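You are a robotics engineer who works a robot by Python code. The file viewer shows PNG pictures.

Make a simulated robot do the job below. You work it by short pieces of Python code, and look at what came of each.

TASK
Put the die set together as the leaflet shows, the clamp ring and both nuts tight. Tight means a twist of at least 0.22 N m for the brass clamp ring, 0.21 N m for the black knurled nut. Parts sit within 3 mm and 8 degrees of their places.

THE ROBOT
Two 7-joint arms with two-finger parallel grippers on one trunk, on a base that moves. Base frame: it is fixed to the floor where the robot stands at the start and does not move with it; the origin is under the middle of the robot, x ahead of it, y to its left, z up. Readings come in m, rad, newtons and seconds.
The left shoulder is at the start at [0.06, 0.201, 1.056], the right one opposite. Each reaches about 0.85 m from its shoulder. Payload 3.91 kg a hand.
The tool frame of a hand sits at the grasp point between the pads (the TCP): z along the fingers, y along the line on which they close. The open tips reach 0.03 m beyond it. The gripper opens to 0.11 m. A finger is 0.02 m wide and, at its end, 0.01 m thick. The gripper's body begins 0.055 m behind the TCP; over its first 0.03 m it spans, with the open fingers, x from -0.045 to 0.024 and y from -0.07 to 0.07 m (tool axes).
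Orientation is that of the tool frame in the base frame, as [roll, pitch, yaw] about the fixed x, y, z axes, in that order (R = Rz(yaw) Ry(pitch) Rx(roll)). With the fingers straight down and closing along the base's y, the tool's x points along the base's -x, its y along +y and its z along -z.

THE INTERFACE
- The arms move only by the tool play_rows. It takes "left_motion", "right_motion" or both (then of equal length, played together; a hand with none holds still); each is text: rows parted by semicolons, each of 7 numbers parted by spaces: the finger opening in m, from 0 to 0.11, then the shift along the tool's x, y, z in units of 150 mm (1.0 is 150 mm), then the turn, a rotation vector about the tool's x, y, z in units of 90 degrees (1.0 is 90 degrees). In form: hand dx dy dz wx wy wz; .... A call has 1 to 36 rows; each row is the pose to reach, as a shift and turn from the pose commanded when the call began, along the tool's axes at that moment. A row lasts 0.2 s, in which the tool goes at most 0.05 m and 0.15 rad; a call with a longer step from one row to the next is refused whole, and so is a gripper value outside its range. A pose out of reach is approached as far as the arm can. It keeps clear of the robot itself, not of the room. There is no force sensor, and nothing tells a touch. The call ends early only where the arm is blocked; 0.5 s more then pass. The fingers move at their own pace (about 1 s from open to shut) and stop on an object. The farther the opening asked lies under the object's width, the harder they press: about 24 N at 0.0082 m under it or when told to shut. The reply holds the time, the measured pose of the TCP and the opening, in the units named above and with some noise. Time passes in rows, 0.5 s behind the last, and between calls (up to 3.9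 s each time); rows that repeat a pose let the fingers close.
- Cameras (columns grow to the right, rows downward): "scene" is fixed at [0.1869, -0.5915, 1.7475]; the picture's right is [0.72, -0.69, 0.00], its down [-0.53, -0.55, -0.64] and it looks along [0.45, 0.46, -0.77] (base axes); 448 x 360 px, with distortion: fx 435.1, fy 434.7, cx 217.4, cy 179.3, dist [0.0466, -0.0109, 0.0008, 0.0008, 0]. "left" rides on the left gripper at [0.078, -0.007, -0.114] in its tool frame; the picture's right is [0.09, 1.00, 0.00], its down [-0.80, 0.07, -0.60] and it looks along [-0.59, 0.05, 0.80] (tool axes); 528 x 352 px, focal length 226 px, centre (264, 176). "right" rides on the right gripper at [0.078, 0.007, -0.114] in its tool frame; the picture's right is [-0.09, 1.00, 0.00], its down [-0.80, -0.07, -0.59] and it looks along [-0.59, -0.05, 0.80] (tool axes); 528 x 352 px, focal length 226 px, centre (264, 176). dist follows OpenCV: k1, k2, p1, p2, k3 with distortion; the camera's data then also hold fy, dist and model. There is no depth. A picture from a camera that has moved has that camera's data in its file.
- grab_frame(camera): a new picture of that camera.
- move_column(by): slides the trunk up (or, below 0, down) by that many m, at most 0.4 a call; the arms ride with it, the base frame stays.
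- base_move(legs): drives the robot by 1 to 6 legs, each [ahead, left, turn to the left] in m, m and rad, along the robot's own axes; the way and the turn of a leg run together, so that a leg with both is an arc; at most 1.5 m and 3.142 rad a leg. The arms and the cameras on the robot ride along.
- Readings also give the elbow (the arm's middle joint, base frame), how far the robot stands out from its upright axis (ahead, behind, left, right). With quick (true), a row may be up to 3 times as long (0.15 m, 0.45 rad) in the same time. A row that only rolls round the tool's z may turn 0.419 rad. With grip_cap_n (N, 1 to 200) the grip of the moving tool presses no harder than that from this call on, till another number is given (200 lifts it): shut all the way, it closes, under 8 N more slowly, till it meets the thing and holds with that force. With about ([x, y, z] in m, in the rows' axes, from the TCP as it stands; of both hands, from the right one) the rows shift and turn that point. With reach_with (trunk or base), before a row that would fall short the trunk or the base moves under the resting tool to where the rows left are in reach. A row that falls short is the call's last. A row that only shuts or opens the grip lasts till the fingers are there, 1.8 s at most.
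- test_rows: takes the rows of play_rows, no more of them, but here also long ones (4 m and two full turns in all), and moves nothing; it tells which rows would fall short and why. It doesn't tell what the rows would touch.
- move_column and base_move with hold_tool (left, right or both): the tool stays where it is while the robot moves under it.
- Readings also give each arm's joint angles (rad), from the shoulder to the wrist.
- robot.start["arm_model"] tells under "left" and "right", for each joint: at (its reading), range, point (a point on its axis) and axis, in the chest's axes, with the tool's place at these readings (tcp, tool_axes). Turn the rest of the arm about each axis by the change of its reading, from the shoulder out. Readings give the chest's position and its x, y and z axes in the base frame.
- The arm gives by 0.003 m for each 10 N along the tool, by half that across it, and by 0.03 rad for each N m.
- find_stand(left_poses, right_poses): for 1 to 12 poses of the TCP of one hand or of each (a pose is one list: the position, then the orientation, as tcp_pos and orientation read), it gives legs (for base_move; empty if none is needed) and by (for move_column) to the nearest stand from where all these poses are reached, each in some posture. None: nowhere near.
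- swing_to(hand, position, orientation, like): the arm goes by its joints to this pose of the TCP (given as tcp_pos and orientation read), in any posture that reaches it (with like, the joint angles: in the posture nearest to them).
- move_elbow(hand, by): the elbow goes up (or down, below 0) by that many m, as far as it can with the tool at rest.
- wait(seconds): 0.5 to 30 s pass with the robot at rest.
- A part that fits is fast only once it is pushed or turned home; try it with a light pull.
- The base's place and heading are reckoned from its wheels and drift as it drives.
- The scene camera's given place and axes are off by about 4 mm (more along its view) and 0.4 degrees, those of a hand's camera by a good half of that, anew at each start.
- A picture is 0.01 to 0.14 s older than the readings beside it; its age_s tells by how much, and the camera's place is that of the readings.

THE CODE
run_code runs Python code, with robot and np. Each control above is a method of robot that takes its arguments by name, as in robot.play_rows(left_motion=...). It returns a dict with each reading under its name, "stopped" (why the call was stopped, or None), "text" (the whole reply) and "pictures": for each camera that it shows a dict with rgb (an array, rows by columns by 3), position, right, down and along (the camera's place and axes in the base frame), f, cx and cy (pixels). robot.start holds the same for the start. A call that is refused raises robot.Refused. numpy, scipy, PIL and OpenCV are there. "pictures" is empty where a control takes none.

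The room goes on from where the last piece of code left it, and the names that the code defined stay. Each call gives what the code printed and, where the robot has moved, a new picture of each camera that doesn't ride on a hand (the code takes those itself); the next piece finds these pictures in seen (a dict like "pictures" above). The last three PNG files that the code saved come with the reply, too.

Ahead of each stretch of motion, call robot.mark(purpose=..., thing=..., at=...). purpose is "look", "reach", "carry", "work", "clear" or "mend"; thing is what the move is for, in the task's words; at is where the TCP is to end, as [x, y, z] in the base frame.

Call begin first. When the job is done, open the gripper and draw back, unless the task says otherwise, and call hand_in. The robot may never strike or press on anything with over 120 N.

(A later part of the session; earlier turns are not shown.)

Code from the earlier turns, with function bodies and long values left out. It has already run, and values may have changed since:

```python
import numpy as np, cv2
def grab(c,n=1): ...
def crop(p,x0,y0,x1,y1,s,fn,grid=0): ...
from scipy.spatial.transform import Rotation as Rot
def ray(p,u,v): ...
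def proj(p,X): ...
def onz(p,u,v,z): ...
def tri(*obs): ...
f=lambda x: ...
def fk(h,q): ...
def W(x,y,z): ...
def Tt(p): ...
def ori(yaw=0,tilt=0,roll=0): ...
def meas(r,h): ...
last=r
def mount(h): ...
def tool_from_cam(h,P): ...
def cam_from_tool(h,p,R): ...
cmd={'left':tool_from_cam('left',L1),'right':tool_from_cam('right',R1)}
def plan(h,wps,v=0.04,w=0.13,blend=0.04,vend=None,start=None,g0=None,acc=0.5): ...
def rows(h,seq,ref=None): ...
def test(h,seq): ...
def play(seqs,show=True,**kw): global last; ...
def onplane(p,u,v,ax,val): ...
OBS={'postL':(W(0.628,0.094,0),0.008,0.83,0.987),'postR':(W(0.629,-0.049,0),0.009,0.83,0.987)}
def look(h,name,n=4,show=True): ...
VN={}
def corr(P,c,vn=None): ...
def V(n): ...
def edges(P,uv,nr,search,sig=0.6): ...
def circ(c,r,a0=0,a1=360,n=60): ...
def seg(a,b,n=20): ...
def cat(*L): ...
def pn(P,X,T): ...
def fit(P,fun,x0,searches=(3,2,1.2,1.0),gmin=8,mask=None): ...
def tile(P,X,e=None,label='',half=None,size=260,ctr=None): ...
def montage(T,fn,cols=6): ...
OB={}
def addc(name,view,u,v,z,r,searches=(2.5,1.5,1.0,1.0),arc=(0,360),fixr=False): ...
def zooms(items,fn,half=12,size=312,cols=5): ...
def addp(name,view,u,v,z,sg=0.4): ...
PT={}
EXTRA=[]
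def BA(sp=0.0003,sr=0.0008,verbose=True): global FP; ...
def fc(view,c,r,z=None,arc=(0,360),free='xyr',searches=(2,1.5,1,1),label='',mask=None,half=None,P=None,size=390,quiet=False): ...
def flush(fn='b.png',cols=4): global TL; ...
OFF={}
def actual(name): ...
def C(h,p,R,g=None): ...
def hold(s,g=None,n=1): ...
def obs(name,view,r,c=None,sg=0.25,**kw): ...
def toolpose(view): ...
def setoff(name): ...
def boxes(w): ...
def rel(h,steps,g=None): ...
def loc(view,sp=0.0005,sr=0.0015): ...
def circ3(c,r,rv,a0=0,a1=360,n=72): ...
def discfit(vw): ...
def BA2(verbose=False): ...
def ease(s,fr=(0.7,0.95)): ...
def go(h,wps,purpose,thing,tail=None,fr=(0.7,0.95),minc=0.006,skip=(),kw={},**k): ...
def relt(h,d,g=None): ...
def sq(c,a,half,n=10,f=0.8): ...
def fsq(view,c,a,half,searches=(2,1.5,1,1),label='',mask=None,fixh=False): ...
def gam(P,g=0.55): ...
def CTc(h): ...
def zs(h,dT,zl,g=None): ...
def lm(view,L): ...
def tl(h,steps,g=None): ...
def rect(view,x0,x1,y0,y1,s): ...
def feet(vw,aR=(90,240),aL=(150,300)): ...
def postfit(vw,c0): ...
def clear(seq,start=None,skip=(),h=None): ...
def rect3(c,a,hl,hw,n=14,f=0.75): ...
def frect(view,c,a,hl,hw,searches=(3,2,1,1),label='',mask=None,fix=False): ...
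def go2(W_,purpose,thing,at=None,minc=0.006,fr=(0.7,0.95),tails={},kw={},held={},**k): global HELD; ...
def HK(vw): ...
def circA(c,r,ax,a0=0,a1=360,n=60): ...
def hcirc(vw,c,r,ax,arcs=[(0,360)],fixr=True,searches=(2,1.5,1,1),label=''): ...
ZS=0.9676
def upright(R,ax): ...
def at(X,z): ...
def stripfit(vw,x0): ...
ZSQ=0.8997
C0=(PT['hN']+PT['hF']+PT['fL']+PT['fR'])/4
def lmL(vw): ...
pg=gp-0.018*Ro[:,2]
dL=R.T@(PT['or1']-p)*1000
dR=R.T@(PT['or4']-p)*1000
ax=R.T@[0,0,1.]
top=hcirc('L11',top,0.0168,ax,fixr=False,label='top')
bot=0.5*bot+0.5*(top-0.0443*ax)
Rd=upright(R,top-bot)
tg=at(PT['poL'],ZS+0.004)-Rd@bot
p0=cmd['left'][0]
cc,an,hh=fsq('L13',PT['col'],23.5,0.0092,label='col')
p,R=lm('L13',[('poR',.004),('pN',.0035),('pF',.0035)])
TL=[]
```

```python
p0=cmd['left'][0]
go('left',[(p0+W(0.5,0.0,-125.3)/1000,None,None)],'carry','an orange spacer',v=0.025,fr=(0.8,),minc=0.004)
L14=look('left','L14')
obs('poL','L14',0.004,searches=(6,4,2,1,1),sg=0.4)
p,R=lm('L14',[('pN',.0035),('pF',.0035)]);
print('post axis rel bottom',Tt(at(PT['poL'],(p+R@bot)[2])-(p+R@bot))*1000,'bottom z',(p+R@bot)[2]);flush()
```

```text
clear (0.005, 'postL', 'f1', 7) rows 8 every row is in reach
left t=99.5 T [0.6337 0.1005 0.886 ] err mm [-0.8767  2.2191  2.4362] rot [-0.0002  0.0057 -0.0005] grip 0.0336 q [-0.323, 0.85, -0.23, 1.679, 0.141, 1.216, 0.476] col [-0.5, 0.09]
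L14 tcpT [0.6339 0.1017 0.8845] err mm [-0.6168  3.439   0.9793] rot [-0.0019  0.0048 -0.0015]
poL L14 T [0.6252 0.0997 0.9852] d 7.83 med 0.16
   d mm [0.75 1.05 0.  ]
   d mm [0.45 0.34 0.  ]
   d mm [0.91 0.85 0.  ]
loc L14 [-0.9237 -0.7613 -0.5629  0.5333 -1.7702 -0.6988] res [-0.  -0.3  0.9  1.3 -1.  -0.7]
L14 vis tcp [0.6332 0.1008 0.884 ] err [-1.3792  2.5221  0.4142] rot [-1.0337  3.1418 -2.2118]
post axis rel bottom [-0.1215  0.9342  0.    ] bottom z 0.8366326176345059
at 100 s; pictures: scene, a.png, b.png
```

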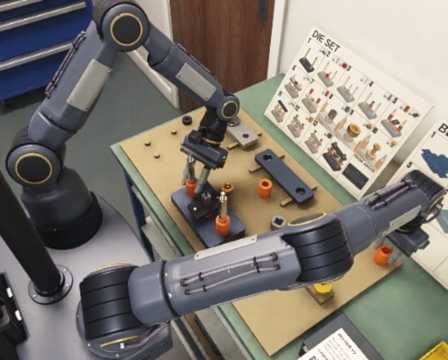

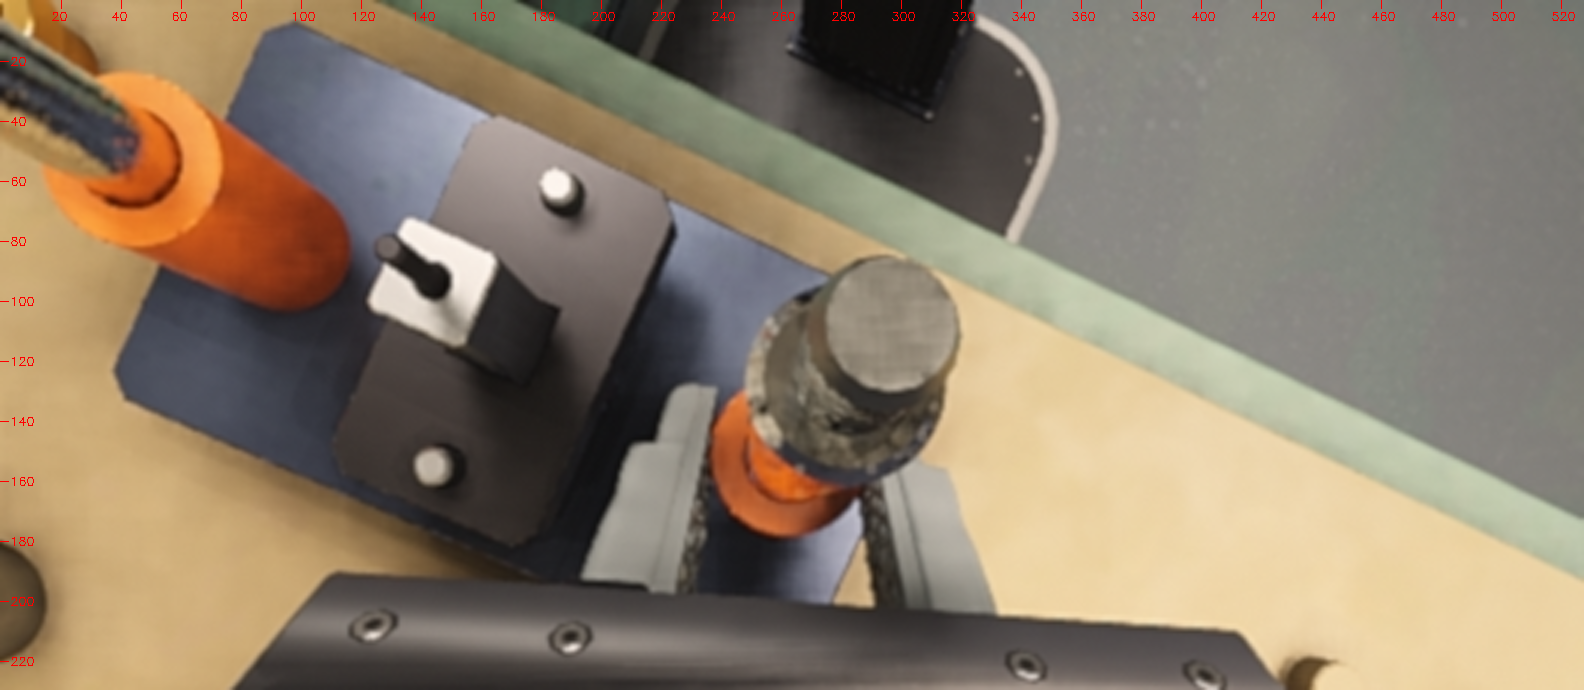

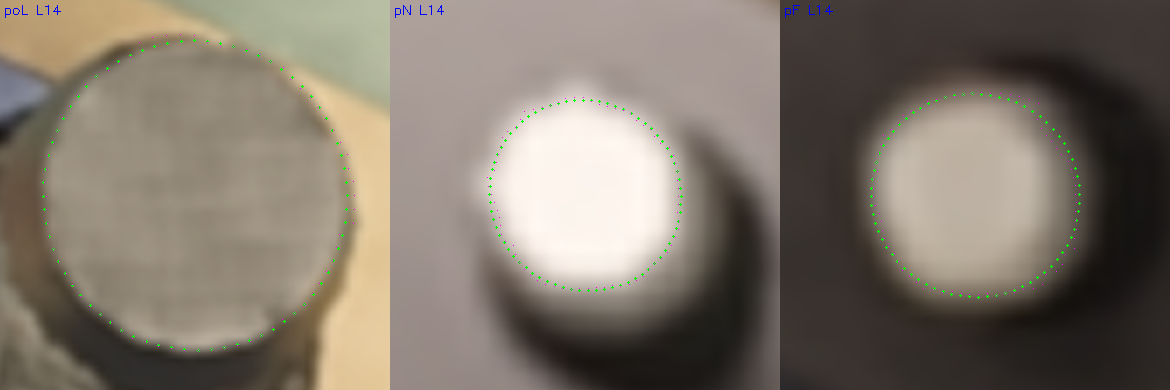

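```python
for k in list(OB):
    if k[0] in('pN','pF') and k[1] in('L12','L13','L14'): OB[(k[0]+'2',k[1])]=OB.pop(k)
PT['pN2']=PT['pN'].copy();PT['pF2']=PT['pF'].copy()
EXTRA.append(lambda X:np.r_[(X('pN2')[2]-X('pF2')[2])/0.0002,(X('pN2')-X('hN')-[0,0,0.0328])/0.0005,(X('pF2')-X('hF')-[0,0,0.0328])/0.0005])
BA2()
robot.mark(purpose='clear',thing='an orange spacer',at=cmd['left'][0].tolist())
play({'left':rel('left',[(0,0,0.5)],g=0.047)});HELD=0
OBS['spL']=(PT['fL'],0.017,0.8375,0.8825)
p0,R0_=cmd['left'];cg=(PT['grL']+PT['grR'])/2;print(Tt(cg))
OFF['left']=(W(1.2,-2.8,-0.8)/1000,Rot.from_rotvec(W(0.003,-0.002,0.001)).as_matrix())
Rgp=ori(-90);pgp=cg+[0,0,0.03-0.011]
go('left',[(p0-0.07*R0_[:,2],None,0.05),C('left',W(0.78,0.20,0.95),ori(-30,-15),0.076),C('left',pgp+[0,0,0.06],Rgp,0.076),C('left',pgp,Rgp,0.076)],'reach','the grey plate',blend=0.04,minc=0.003)
L15=look('left','L15')
```

```text
cost 116.33393411873061 n 474 FP [0.0298 0.0099 0.001 ]
left [ 1.6286  1.2577 -2.4543 -0.2995 -1.2959  0.1233] sd [0.2641 0.3328 0.4878 1.395  1.1612 0.9506]
right [-2.1086 -0.9117  0.9206 -3.0423 -3.3277 -0.5264] sd [0.1543 0.2739 0.4376 0.9234 0.7344 0.7293]
scene [-5.1647  2.4743  7.2249  2.0581 -4.4946 -0.9706] sd [2.7494 2.8415 1.4663 2.4085 2.3375 1.5309]
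big {('ring', 'R32'): [1.2, 0.4]}
left t=100.3 T [0.6342 0.0996 0.884 ] err mm [-0.2977  1.3109 -0.0638] rot [-0.0065  0.0013 -0.0014] grip 0.0475 q [-0.323, 0.85, -0.227, 1.682, 0.143, 1.208, 0.475] col [-0.5, 0.09]
[0.8641 0.2653 0.8399]
clear (0.0031, 'spL', 'f1', 0) rows 22 every row is in reach
left t=105.0 T [0.8652 0.2666 0.8588] err mm [-0.0921  4.1025  0.7129] rot [-0.002   0.0036  0.0022] grip 0.0764 q [0.119, 0.986, 0.072, 1.122, -0.476, 1.054, -1.408] col [-0.5, 0.09]
L15 tcpT [0.8639 0.2655 0.8594] err mm [-1.3675  2.9972  1.2782] rot [-0.0038  0.0011  0.0019]
at 105 s; pictures: scene, a.png
```

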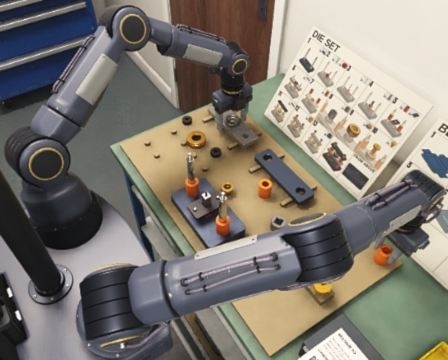

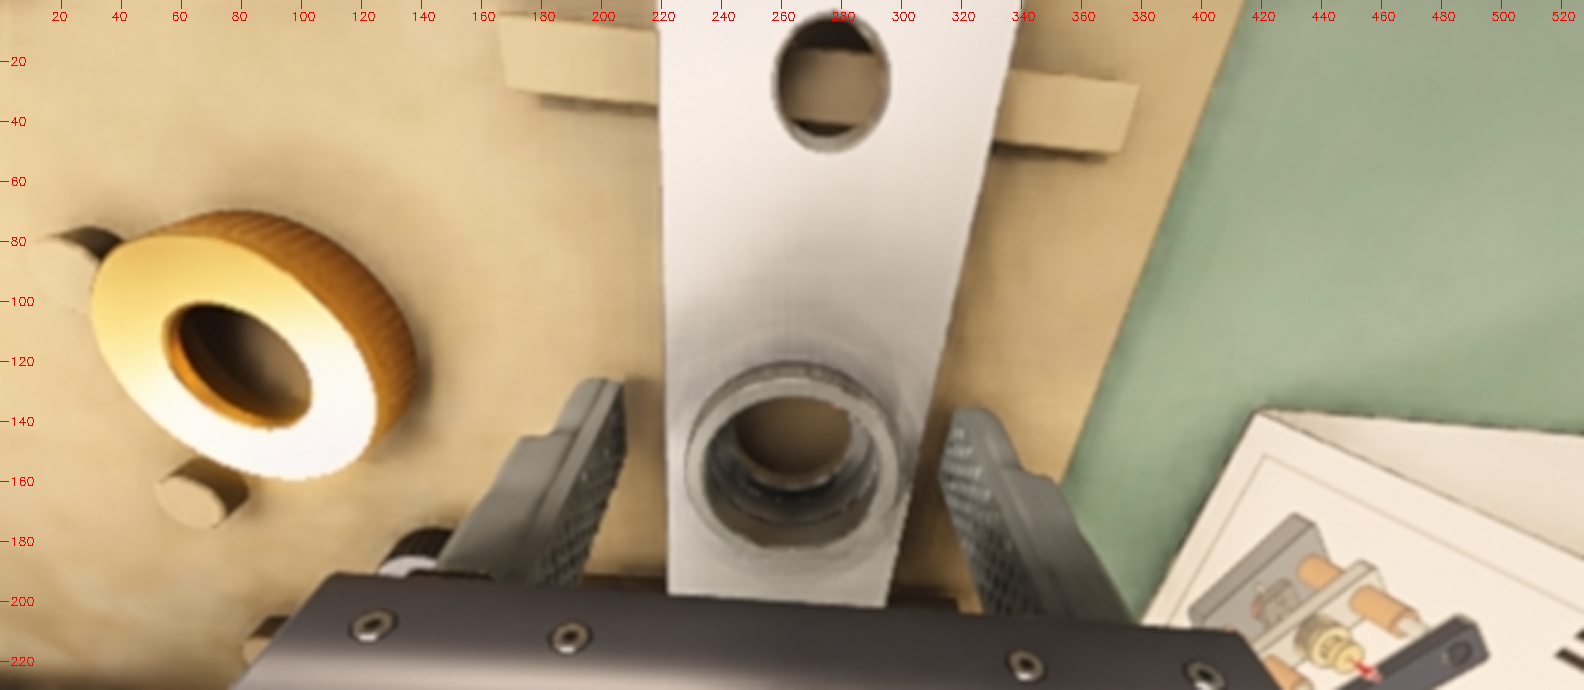

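```python
p,R=lm('L15',[('grL',.0094),('ring',.0285)])
BA2();p,R=toolpose('L15');cg=(PT['grL']+PT['grR'])/2;print(Tt(PT['grL']),Tt(PT['grR']),Tt(PT['ring']))
print('centre in hand',R.T@(cg-p)*1000,'hole',R.T@(PT['grL']-p)*1000)
c,r=fc('L15',PT['grL'],0.0094,label='hole');fc('L15',c,r,z=0.824,arc=(220,320),free='z',label='holebot',half=28)
fc('L15',cg,0.0222,z=0.849,arc=(0,360),free='zr',label='bosstop',half=42)
fc('L15',cg,0.018,z=0.849,arc=(0,360),free='zr',label='bossin',half=42)
fc('L15',cg,0.023,z=0.84,arc=(40,140),free='r',label='bossfoot',half=42)
def platefit(vw,x0,hw=0.028,rh=0.0094,show=True,xs=((0.02,0.085),(-0.045,-0.02)),hole=True):
    K=HK(vw)
    def fun(x):
        M=Rot.from_rotvec([0,x[4]*10,x[3]*10]).as_matrix();c=np.array(x[:3])
        L=[seg([a,s*hw,0],[b,s*hw,0],int((b-a)/0.003)) for s in(1,-1) for a,b in xs]
        if hole: L.append(circA(np.array([0.072,0,0]),rh,[0,0,1]))
        X,T=cat(*L);return X@M.T+c,T@M.T
    z=x0[2];f2=lambda y:fun([y[0],y[1],z,y[2],y[3]])
    y,m,e=fit(K,f2,[x0[0],x0[1],x0[3],x0[4]],(3,2,1,1),gmin=4);TL.append(tile(K,f2(y)[0],e,vw,size=390));x=np.array([y[0],y[1],z,y[2],y[3]])
    print(vw,'plate',x[:3]*1000,'yaw,pitch deg',np.degrees(x[3:]*10),m);return x
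gx=platefit('L15',np.r_[R.T@(cg-p),0,0]);print(R.T@[0,0,1.],R.T@(PT['grL']-PT['grR']))
flush()
```

```text
d mm [ 1.35 -0.52  0.  ]
   d mm [ 0.2  -1.38  0.  ]
loc L15 [-1.2243  0.7213 -1.2682  0.0156 -0.34   -0.8575] res [-0.2  0.3 -0.  -0.7]
L15 vis tcp [0.8626 0.266  0.8581] err [-2.7044  3.4797  0.0095] rot [-3.6747  0.7271  1.0738]
cost 118.30054336816025 n 478 FP [0.0298 0.0099 0.001 ]
left [ 1.5614  1.2345 -2.5286 -0.528  -1.1671  0.5582] sd [0.2497 0.3273 0.4835 1.364  1.0884 0.925 ]
right [-2.1044 -0.8948  0.8657 -3.0726 -3.4346 -0.2798] sd [0.1544 0.274  0.435  0.9231 0.7318 0.719 ]
scene [-5.5861  2.5141  7.1875  2.1337 -4.0645 -0.7504] sd [2.7448 2.8515 1.4653 2.4167 2.3304 1.5276]
big {('ring', 'R32'): [1.2, 0.4]}
[0.8647 0.3375 0.8397] [0.8645 0.1932 0.8397] [0.7409 0.273  0.8339]
centre in hand [-0.849   1.3329 19.2449] hole [71.3103  1.6413 19.1951]
hole L15 T [0.8647 0.3375 0.8397] d 19.66 med 0.17
holebot L15 T [0.8647 0.3375 0.8188] d 19.66 med 0.19
bosstop L15 T [0.8646 0.2654 0.8456] d 44.86 med 0.40
bossin L15 T [0.8646 0.2654 0.8492] d 39.73 med 0.17
bossfoot L15 T [0.8646 0.2654 0.84  ] d 47.32 med 0.09
L15 plate [-0.2553  0.9288 19.2449] yaw,pitch deg [0.4114 3.8932] 0.2530678427530043
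[-0.0007  0.0011 -1.    ] [ 0.1443  0.0006 -0.0001]
at 105 s; pictures: b.png
```

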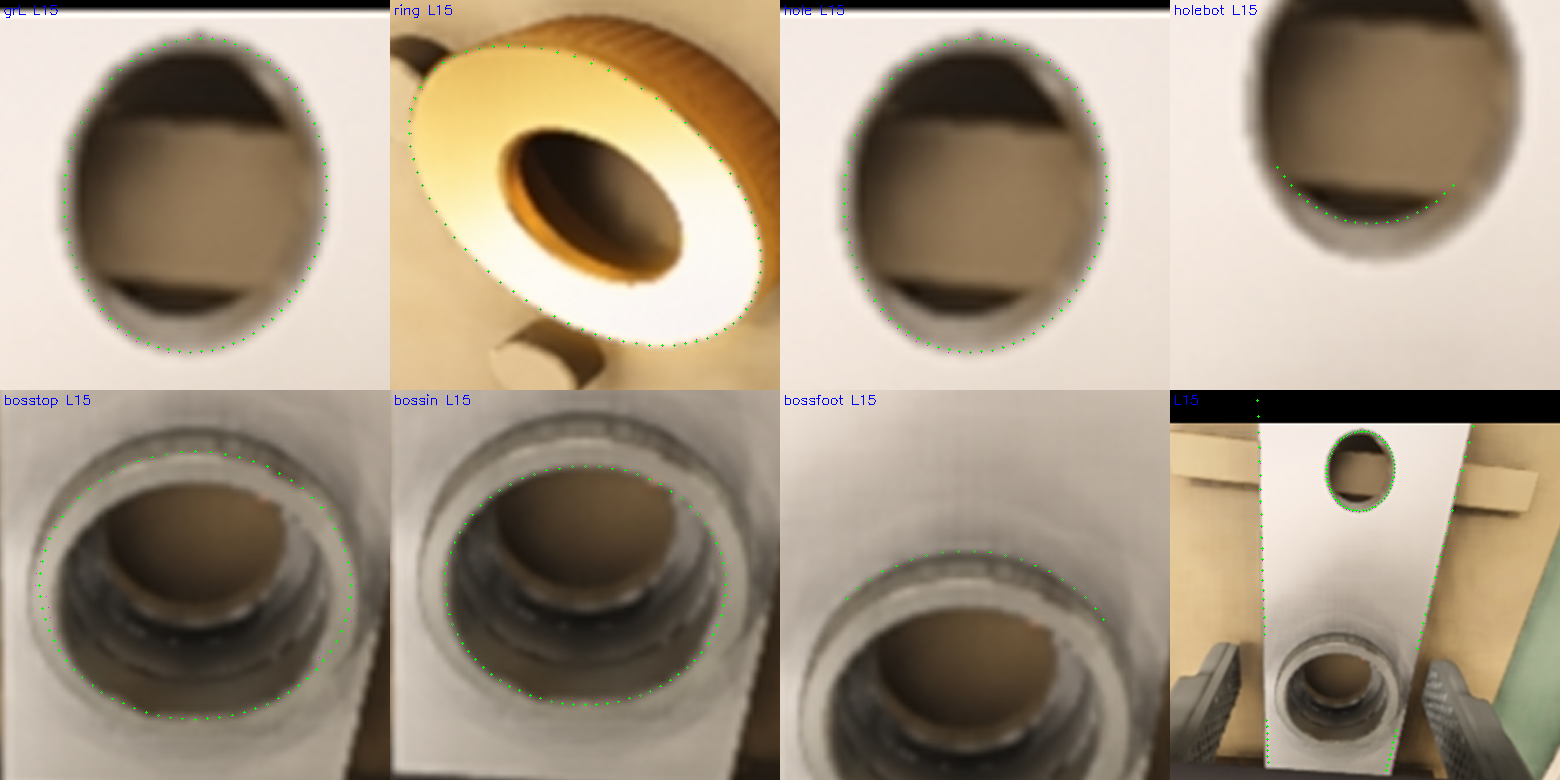

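```python
def platefit(vw,x0,shape=None,freeshape=False,xs=((0.02,0.08),(-0.045,-0.03))):
    K=HK(vw)
    def fun(x,sh):
        M=Rot.from_rotvec([0,x[4]*10,x[3]*10]).as_matrix();c=np.array(x[:3])
        L=[seg([a,s*sh[0],0],[b,s*sh[0],0],int((b-a)/0.003)) for s in(1,-1) for a,b in xs]
        L.append(circA(np.array([0.07215,0,0]),sh[1],[0,0,1]));L.append(circA(np.array([0,0,-sh[3]]),sh[2],[0,0,1]))
        X,T=cat(*L);return X@M.T+c,T@M.T
    if freeshape:
        f2=lambda y:fun(x0,y);y,m,e=fit(K,f2,shape,(2,1,1),gmin=4);print('shape',y*1000,m);return y
    z=x0[2];f2=lambda y:fun([y[0],y[1],z,y[2],y[3]],shape)
    y,m,e=fit(K,f2,[x0[0],x0[1],x0[3],x0[4]],(3,2,1,1),gmin=4);TL.append(tile(K,f2(y)[0],e,vw,size=520));x=np.array([y[0],y[1],z,y[2],y[3]])
    print(vw,'plate',x[:3]*1000,'yaw,pitch deg',np.degrees(x[3:]*10),m);return x
d=R.T@(PT['grL']-PT['grR']);g0=np.r_[R.T@(cg-p),d[1]/d[0]/10,-d[2]/d[0]/10]
GS=platefit('L15',g0,[0.0285,0.0098,0.01985,0.0095],True);gx=platefit('L15',g0,GS);TL=[]
robot.mark(purpose='reach',thing='the grey plate',at=pgp.tolist())
play({'left':[relt('left',(-0.8,1.3,1.5),0.066),relt('left',(-0.8,1.3,1.5),0.064),relt('left',(-0.8,1.3,1.5),0.04)]})
L16=look('left','L16',show=False)
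p,R=lm('L16',[('ring',.0285),('grL',.0098)]);TL=[]
gx=platefit('L16',np.r_[R.T@(cg-p),0,0],GS);print('up',R.T@[0,0,1.]);flush()
```

```text
shape [28.727   9.85   19.8667  9.5564] 0.17502049215151913
L15 plate [-0.854   1.2272 19.2449] yaw,pitch deg [ 0.3383 -0.0986] 0.18782935943120216
left t=106.1 T [0.8647 0.2655 0.8575] err mm [-1.8978  3.784   0.9127] rot [-0.002   0.0056  0.0022] grip 0.0582 q [0.119, 0.995, 0.072, 1.114, -0.476, 1.056, -1.408] col [-0.5, 0.09]
L16 tcpT [0.8651 0.2652 0.8568] err mm [-1.4915  3.5248  0.2477] rot [-0.0023  0.0033  0.0011]
   d mm [ 0.88 -0.24  0.  ]
   d mm [ 0.84 -0.3   0.  ]
loc L16 [-0.7458  0.4462  0.0491  0.0276  0.0882  0.1812] res [-0.   0.  -0.1 -0.1]
L16 vis tcp [0.8643 0.2655 0.8569] err [-2.3073  3.8244  0.2968] rot [-2.2767  3.4261  1.2705]
L16 plate [-0.1434  0.2941 17.2144] yaw,pitch deg [ 0.212  -0.0871] 0.18631830784438552
up [ 0.0007 -0.0014 -1.    ]
at 106 s; pictures: scene, b.png
```

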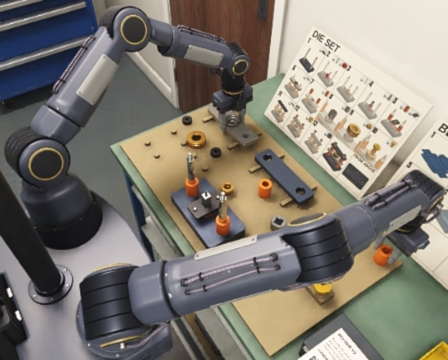

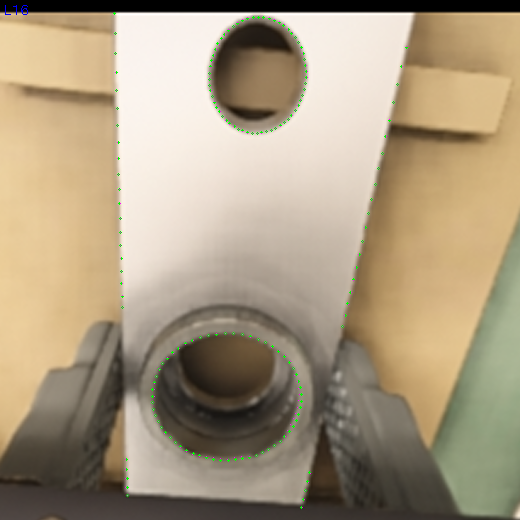

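```python
HELD=0.058;TG=0.017
OFF['left']=(W(1.1,-3.0,-0.3)/1000,Rot.from_rotvec(W(0.003,-0.002,0.001)).as_matrix())
Rgp=ori(-90+0.2);CP=(PT['poL']+PT['poR'])/2;gb=gx[:3]+[0,0,TG]
tg=at(CP,0.9855+0.009)-Rgp@gb;p0=cmd['left'][0]
go('left',[(p0+[0,0,0.06],None,None),C('left',tg+W(0.10,0.10,0.012),Rgp),C('left',tg+[0,0,0.012],Rgp),C('left',tg,Rgp)],'carry','the grey plate',acc=0.3,v=0.035,fr=(0.7,0.95,1),blend=0.03)
L17=look('left','L17')
gx2=platefit('L17',gx,GS);flush()
```

```text
clear (0.0175, 'postL', 'f2', 11) rows 18 every row is in reach
left t=109.8 T [0.6241 0.0251 1.0295] err mm [-1.1559  1.1243  1.0856] rot [-0.      0.0056 -0.0013] grip 0.0582 q [-0.48, 0.461, 0.23, 1.81, -0.407, 1.15, -0.654] col [-0.5, 0.09]
L17 tcpT [0.6237 0.026  1.029 ] err mm [-1.6126  2.007   0.6056] rot [-0.0009  0.0049 -0.0023]
L17 plate [ 0.0703  0.2378 17.2144] yaw,pitch deg [0.0664 0.3362] 0.369532674199523
at 110 s; pictures: scene, a.png, b.png
```

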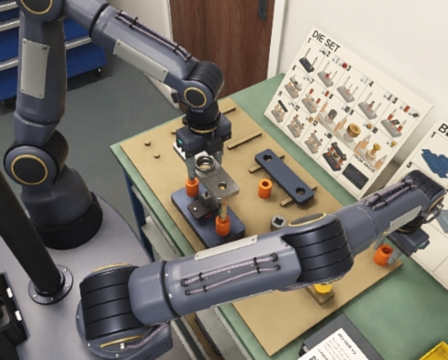

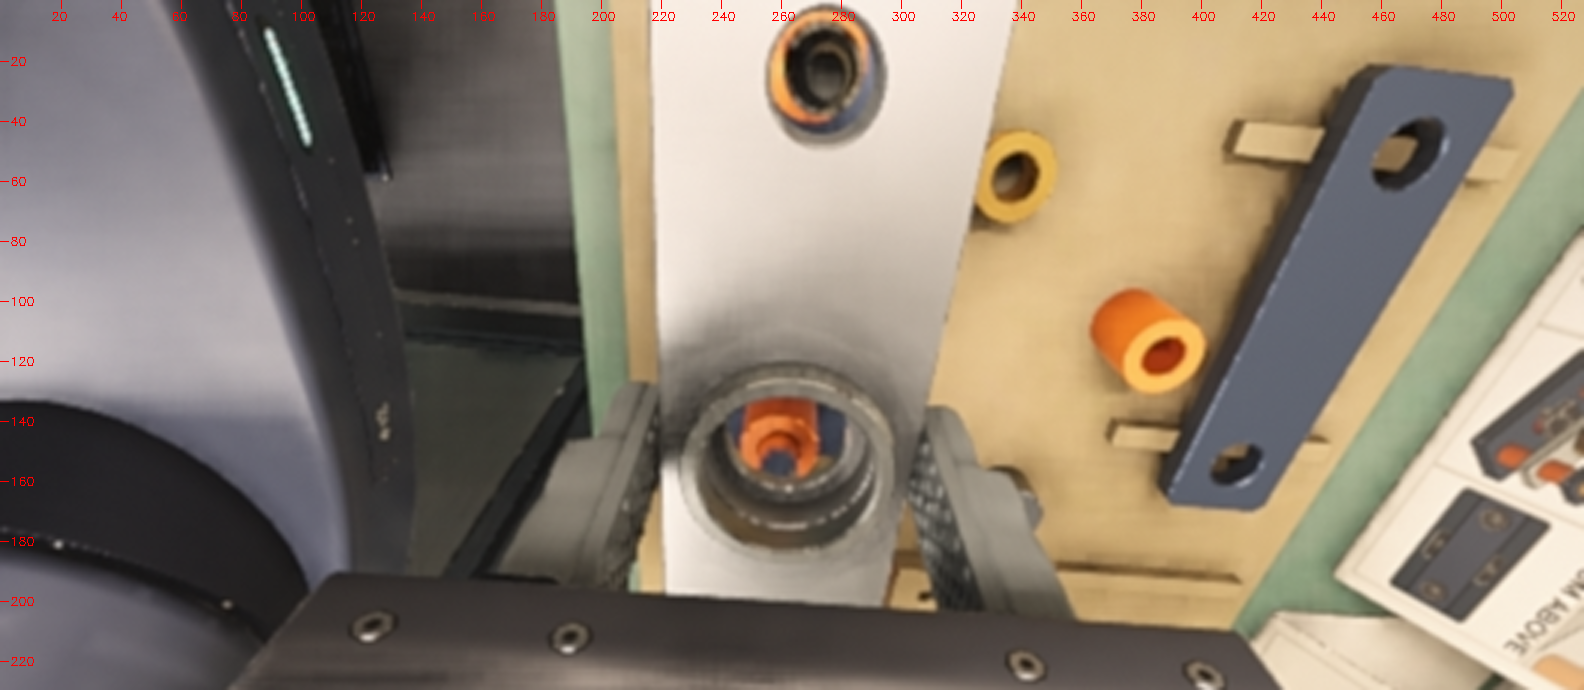

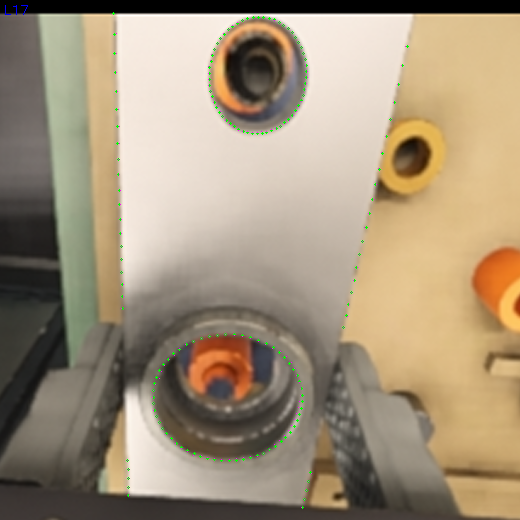

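```python
obs('spR','L17',0.0166,arc=(-20,200),free='xy',searches=(2,1,1),half=20,sg=0.4)
p,R=lm('L17',[('poL',.004),('bush1',.0168),('or2',.0168),('blL',.0128),('blR',.0128)])
def holes(p,R,gx):
    M=Rot.from_rotvec([0,gx[4]*10,gx[3]*10]).as_matrix();o=[]
    for n,s in(('poL',1),('poR',-1)):
        X=p+R@(gx[:3]+M@np.array([s*0.07215,0,TG]));e=Tt(at(PT[n],X[2])-X)*1000;o.append(e);print(n,'post - hole',e[:2],'bottom z %.4f'%X[2])
    return o
holes(p,R,gx);holes(p,R,gx2);flush()
```

```text
spR L17 T [ 0.6255 -0.045   0.882 ] d 33.20 med 0.48
   d mm [1.34 0.16 0.  ]
   d mm [ 0.34 -0.98  0.  ]
   d mm [ 0.24 -1.1   0.  ]
   d mm [ 0.23 -0.73  0.  ]
   d mm [-0.02 -0.84  0.  ]
   d mm [-0.49 -0.13  0.  ]
loc L17 [-0.2277  1.0592  0.7268 -0.1153  0.2383 -0.3876] res [-1.7  1.   0.2 -0.1  0.2 -0.9 -0.4 -0.2 -0.2 -0.   0.6  0.9]
L17 vis tcp [0.6232 0.0269 1.0297] err [-2.0343  3.0054  1.3328] rot [-1.1048  5.1027 -2.6628]
poL post - hole [ 0.9893 -0.2805] bottom z 0.9956
poR post - hole [1.0917 0.1924] bottom z 0.9955
poL post - hole [ 1.2279 -0.6176] bottom z 0.9961
poR post - hole [ 0.9668 -0.1488] bottom z 0.9950
at 110 s; pictures: b.png
```

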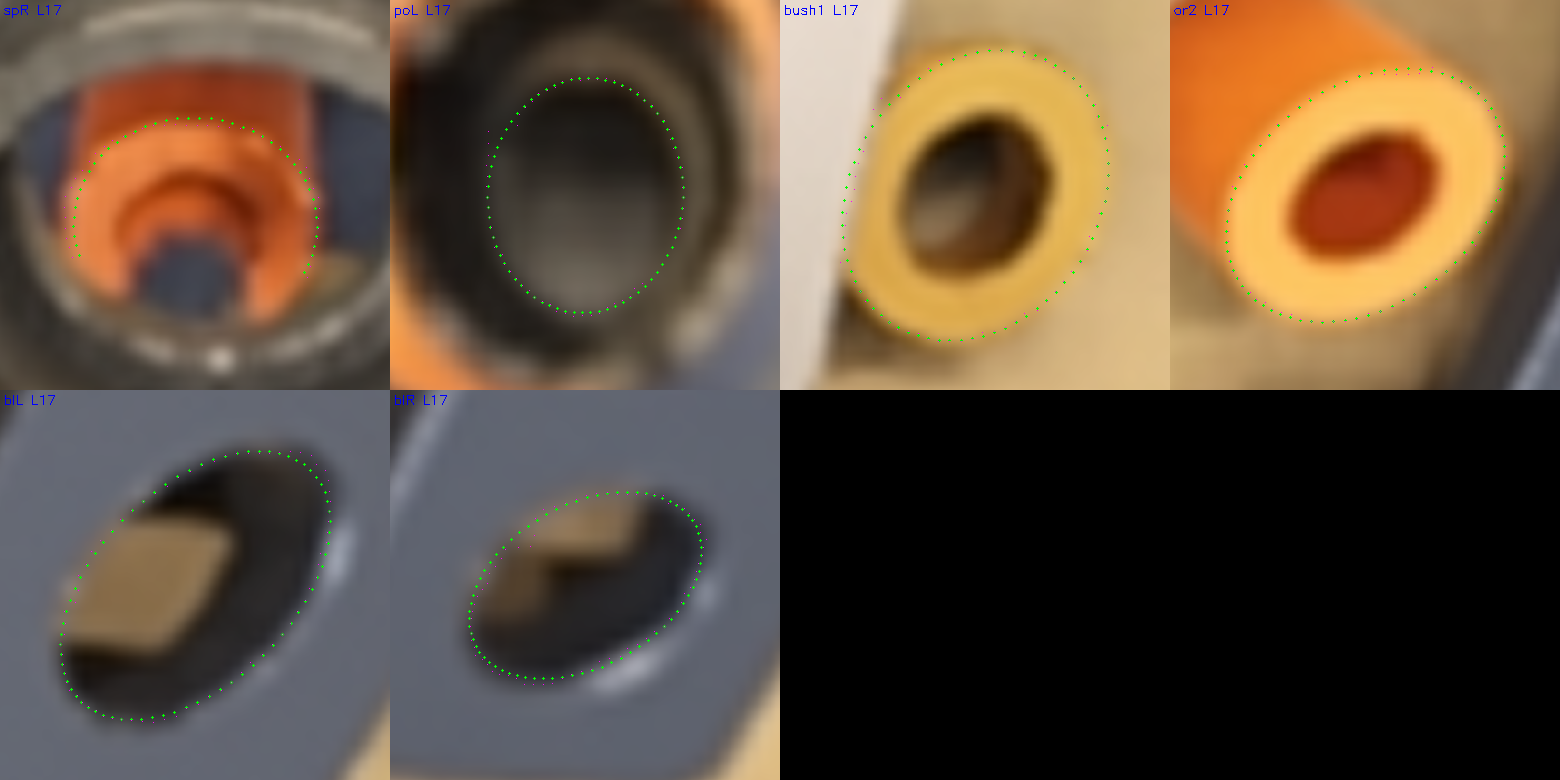

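```python
robot.mark(purpose='carry',thing='the grey plate',at=(at(CP,0.882)-Rgp@gb).tolist())
play({'left':zs('left',(0.75,-0.2),[-5,-13,-20,-25,-28,-30.5,-32])}); L18=look('left','L18',show=False)
p,R=lm('L18',[('poL',.004),('bush1',.0168),('or2',.0168),('blL',.0128),('blR',.0128)]);TL=[]
gx2=platefit('L18',gx,GS);holes(p,R,gx2);flush()
```

```text
left t=111.5 T [0.6247 0.027  0.9964] err mm [-1.3562  3.2602 -0.0144] rot [-0.      0.0046 -0.0003] grip 0.0582 q [-0.469, 0.511, 0.211, 1.859, -0.438, 1.052, -0.635] col [-0.5, 0.09]
L18 tcpT [0.6258 0.0257 0.9969] err mm [-0.2625  1.9302  0.4792] rot [-0.0006  0.0051 -0.0018]
   d mm [ 1.21 -0.78  0.  ]
   d mm [ 0.65 -0.76  0.  ]
   d mm [ 0.68 -0.13  0.  ]
   d mm [ 0.09 -0.28  0.  ]
   d mm [-0.13  0.78  0.  ]
loc L18 [-1.1457  1.0323  0.7685 -0.6171 -1.1303 -1.2964] res [-0.3 -0.2  0.7 -1.  -0.5 -0.  -0.1  0.3  0.2  1.4]
L18 vis tcp [0.6244 0.0265 0.9977] err [-1.5778  2.7321  1.2465] rot [-1.0235  3.9153 -3.1409]
L18 plate [-0.0765  0.1537 17.2144] yaw,pitch deg [0.1874 0.7298] 0.2299108773014269
poL post - hole [-0.1227 -0.111 ] bottom z 0.9645
poR post - hole [-0.0096  0.3463] bottom z 0.9624
at 112 s; pictures: scene, b.png
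```

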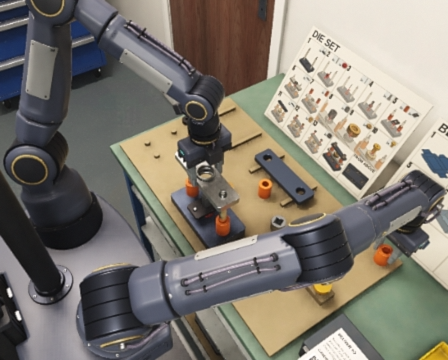

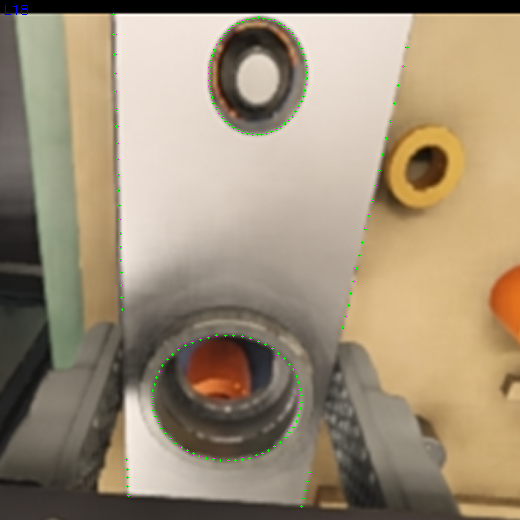

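```python
p0=cmd['left'][0]
go('left',[(p0+W(0.0,0.0,-81.5)/1000,None,None)],'carry','the grey plate',v=0.018,fr=(0.8,),minc=0.004)
L19=look('left','L19')
obs('poL','L19',0.004,searches=(6,4,2,1,1),sg=0.4)
p,R=lm('L19',[('bush1',.0168),('or2',.0168),('blR',.0128)])
gx2=platefit('L19',gx,GS);holes(p,R,gx2);TL=[t if t.shape[0]==390 else cv2.resize(t,(390,390)) for t in TL];flush()
```

```text
clear (0.0139, 'sq', 'f2', 4) rows 8 every row is in reach
left t=113.4 T [0.6257 0.026  0.9161] err mm [-0.3471  2.2299  1.1856] rot [-0.002   0.0046 -0.0023] grip 0.0582 q [-0.456, 0.667, 0.145, 1.944, -0.539, 0.813, -0.565] col [-0.5, 0.09]
L19 tcpT [0.6255 0.0266 0.9154] err mm [-0.5382  2.8214  0.4973] rot [-0.002   0.004  -0.0032]
poL L19 T [0.6254 0.0989 0.985 ] d 8.15 med 0.38
   d mm [0.84 0.14 0.  ]
   d mm [0.41 0.31 0.  ]
   d mm [0.6  0.67 0.  ]
   d mm [-0.13  1.1   0.  ]
loc L19 [-0.876   0.0194  0.3266 -0.6749 -0.8995 -0.9361] res [-0.1 -0.1  0.8 -0.1 -1.2  0.1  0.4  0.5]
L19 vis tcp [0.6246 0.0264 0.9157] err [-1.4004  2.6774  0.823 ] rot [-2.5377  2.9909 -4.111 ]
L19 plate [-0.025   0.2244 17.2144] yaw,pitch deg [0.1312 0.246 ] 0.3776574144323571
poL post - hole [-0.3998  0.0807] bottom z 0.8819
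poR post - hole [-0.2916  0.552 ] bottom z 0.8812
at 113 s; pictures: scene, a.png, b.png
```

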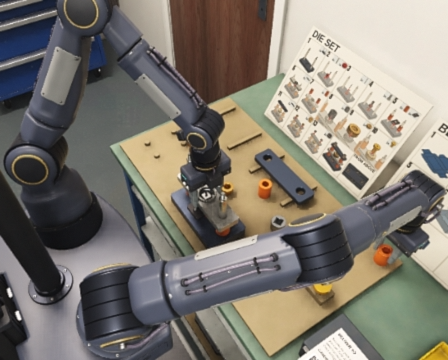

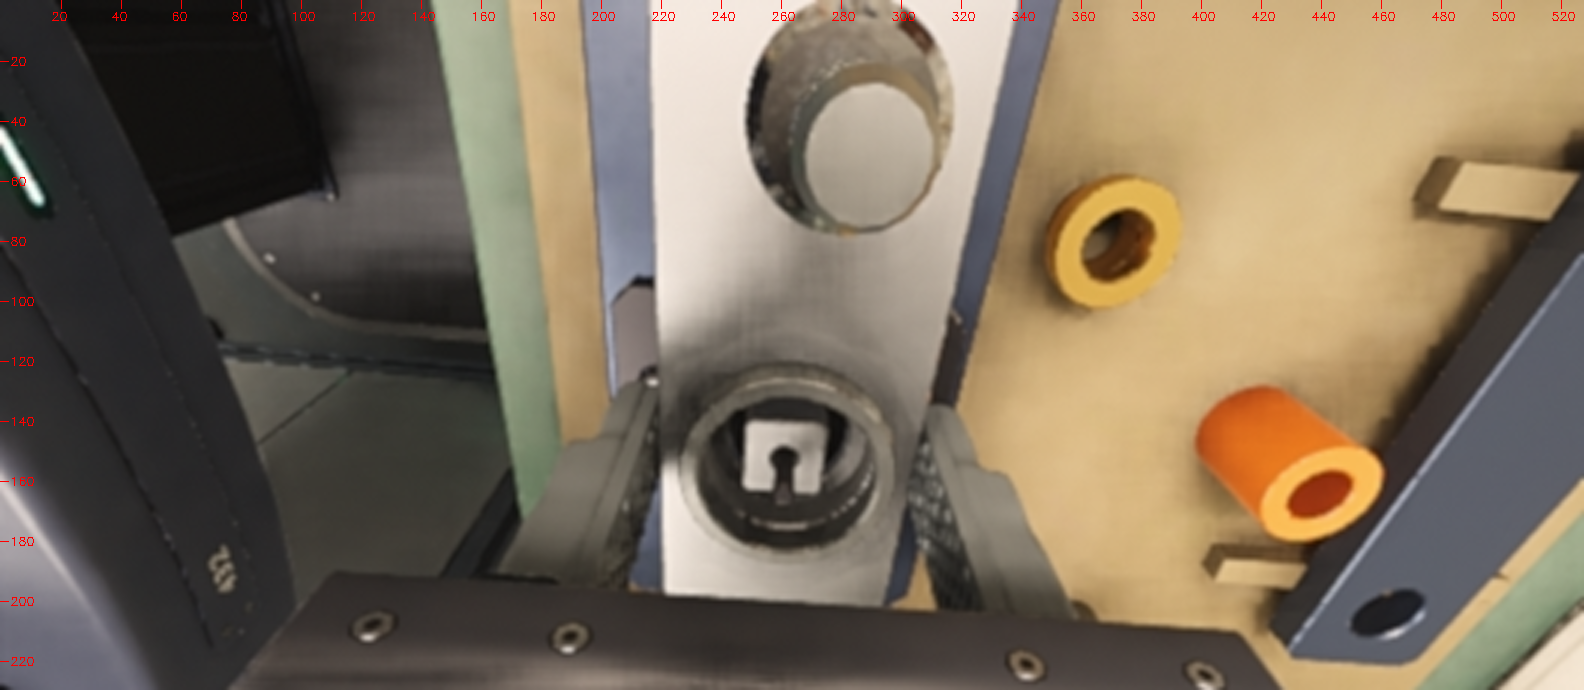

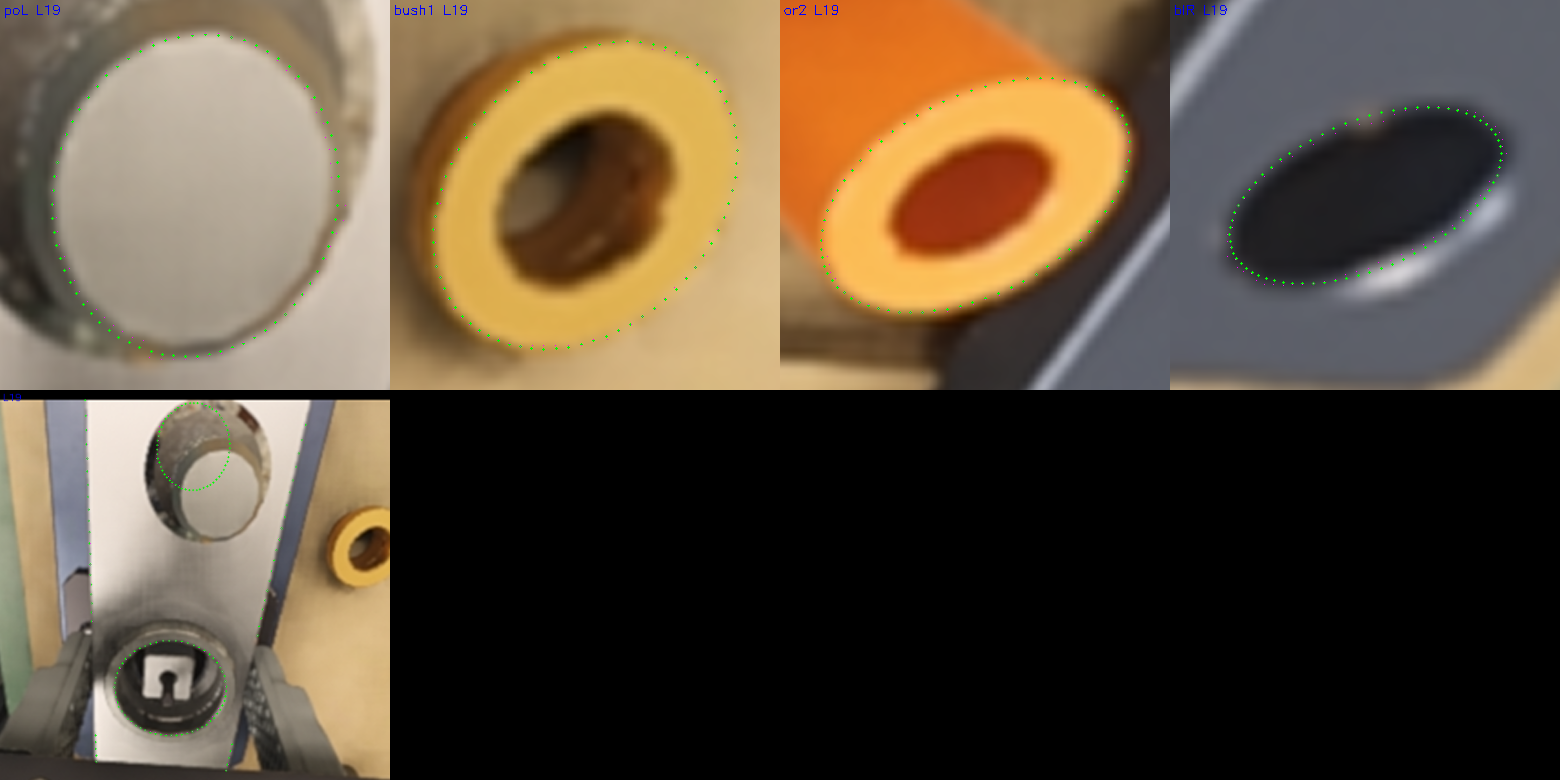

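```python
robot.mark(purpose='carry',thing='the grey plate',at=(at(CP,0.882)-Rgp@gb).tolist())
s=zs('left',(0,0),[-1.2,-1.2]);s+=hold(s,0.074);play({'left':s});HELD=0
L20=look('left','L20',show=False)
obs('poL','L20',0.004,searches=(6,4,2,1,1),sg=0.4)
p,R=lm('L20',[('bush1',.0168),('or2',.0168),('blR',.0128)]);TL=[]
c,r=fc('L20',CP,GS[2],z=0.9085,free='xyz',label='boss');print(Tt(c-CP))
c,r=fc('L20',CP,GS[2],z=0.9085,free='z',label='boss');ZBOSS=c[2]
cc,an,hh=fsq('L20',at(C0,ZSQ),0,0.009,label='sq')
flush();crop(gam(L20),215,110,310,200,10,'c.png',10)
```

```text
left t=114.4 T [0.625  0.0269 0.9151] err mm [-1.0243  3.1195  1.3856] rot [-0.005  -0.0016 -0.0013] grip 0.074 q [-0.456, 0.668, 0.143, 1.95, -0.545, 0.801, -0.56] col [-0.5, 0.09]
L20 tcpT [0.625  0.0265 0.9139] err mm [-0.9767  2.7401  0.2148] rot [-0.0057 -0.0001 -0.0035]
poL L20 T [0.6248 0.0991 0.985 ] d 8.12 med 0.40
   d mm [0.28 0.36 0.  ]
   d mm [-0.51  0.42  0.  ]
   d mm [-0.51  0.97  0.  ]
   d mm [-1.59  1.6   0.  ]
loc L20 [-0.3257 -0.2014  0.7461 -0.3104 -1.6929 -0.5327] res [-0.1  0.   1.1 -0.3 -1.4 -0.   0.5  0.7]
L20 vis tcp [0.6248 0.0262 0.9147] err [-1.2548  2.4823  0.9586] rot [-5.7249 -1.7865 -4.0123]
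boss L20 T [0.6244 0.0253 0.9055] d 39.73 med 0.17
[-0.0001 -0.0015 -0.0795]
boss L20 T [0.6245 0.0268 0.9077] d 39.73 med 0.42
sq L20 [0.6237 0.0269 0.8997] ang -0.3 side 18.04 med 0.14
at 114 s; pictures: scene, b.png, c.png
```

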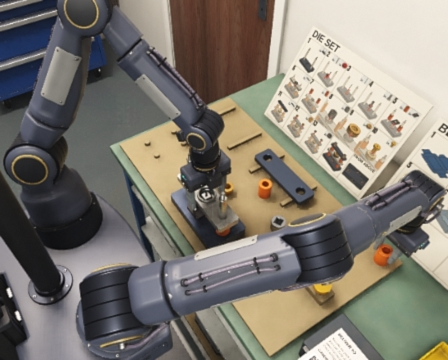

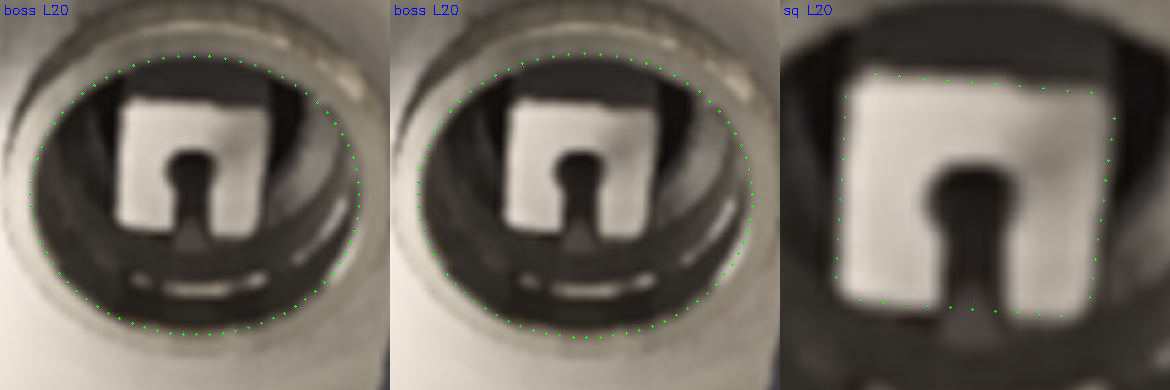

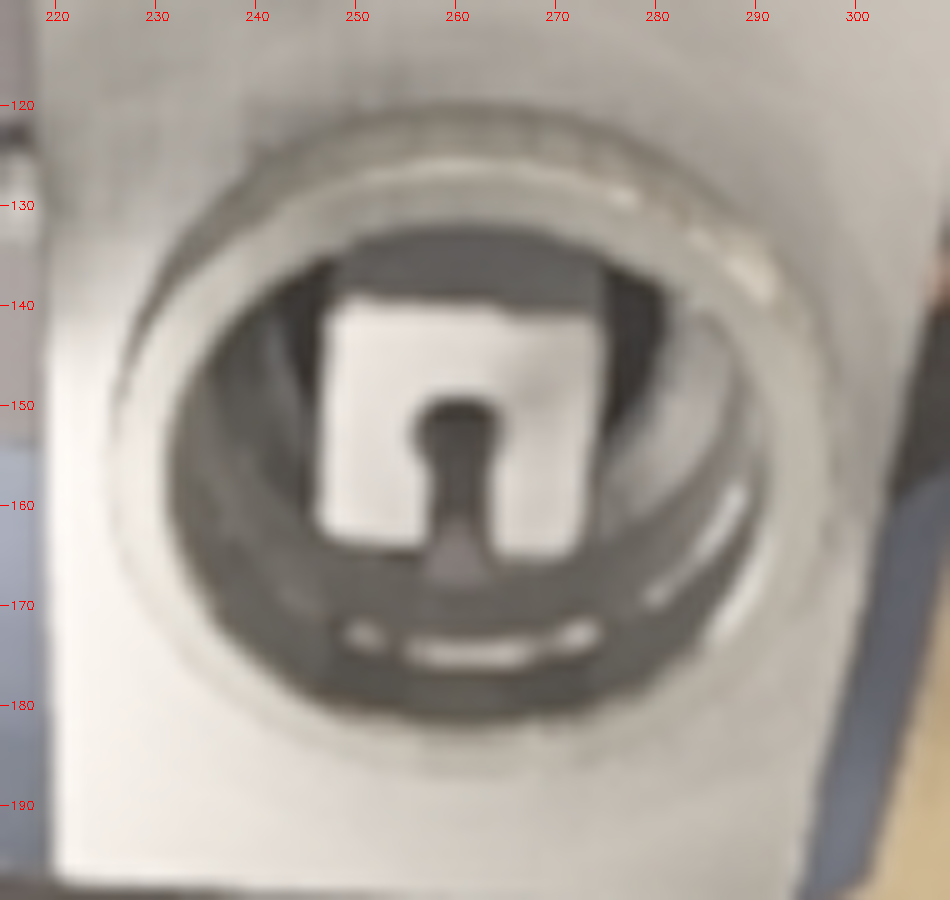

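```python
ZG=0.8976;ZBOSS=0.9072
OBS['boss']=(CP,0.024,0.88,ZBOSS)
OFF['left']=(W(1.6,-2.9,-0.8)/1000,Rot.from_rotvec(W(0.002,-0.002,0.001)).as_matrix())
Ro=ori(-30);pg=PT['or2']+[0,0,0.03-0.017];l0=cmd['left'][0]
go('left',[(l0+[0,0,0.065],None,0.07),C('left',W(0.72,0.02,0.97),ori(-65),0.056),C('left',pg+[0,0,0.055],Ro,0.05),C('left',pg,Ro,0.05)],'reach','an orange spacer',blend=0.04,minc=0.004)
L21=look('left','L21')
p,R=lm('L21',[('or2',.0168)]);dL=R.T@(PT['or2']-p)*1000;print(dL);TL=[]
```

```text
clear (0.0099, 'boss', 'f2', 1) rows 15 every row is in reach
left t=117.9 T [0.7924 0.004  0.8701] err mm [-1.1402  3.8866  1.2334] rot [ 0.0001 -0.0015  0.    ] grip 0.0501 q [-0.45, 1.059, -0.077, 1.288, -0.316, 0.956, 0.086] col [-0.5, 0.09]
L21 tcpT [0.7938 0.003  0.8677] err mm [ 0.2861  2.8611 -1.1363] rot [-0.0011 -0.0017 -0.0024]
   d mm [0.47 0.75 0.  ]
loc L21 [-0.56   -0.6438 -0.0421 -0.0277  0.0246  0.0018] res [-0.2 -0. ]
L21 vis tcp [0.7934 0.0022 0.8677] err [-0.1445  2.1243 -1.1783] rot [-1.1083 -1.64   -2.3902]
[ 1.6781 -0.0869 11.017 ]
at 118 s; pictures: scene, a.png
```

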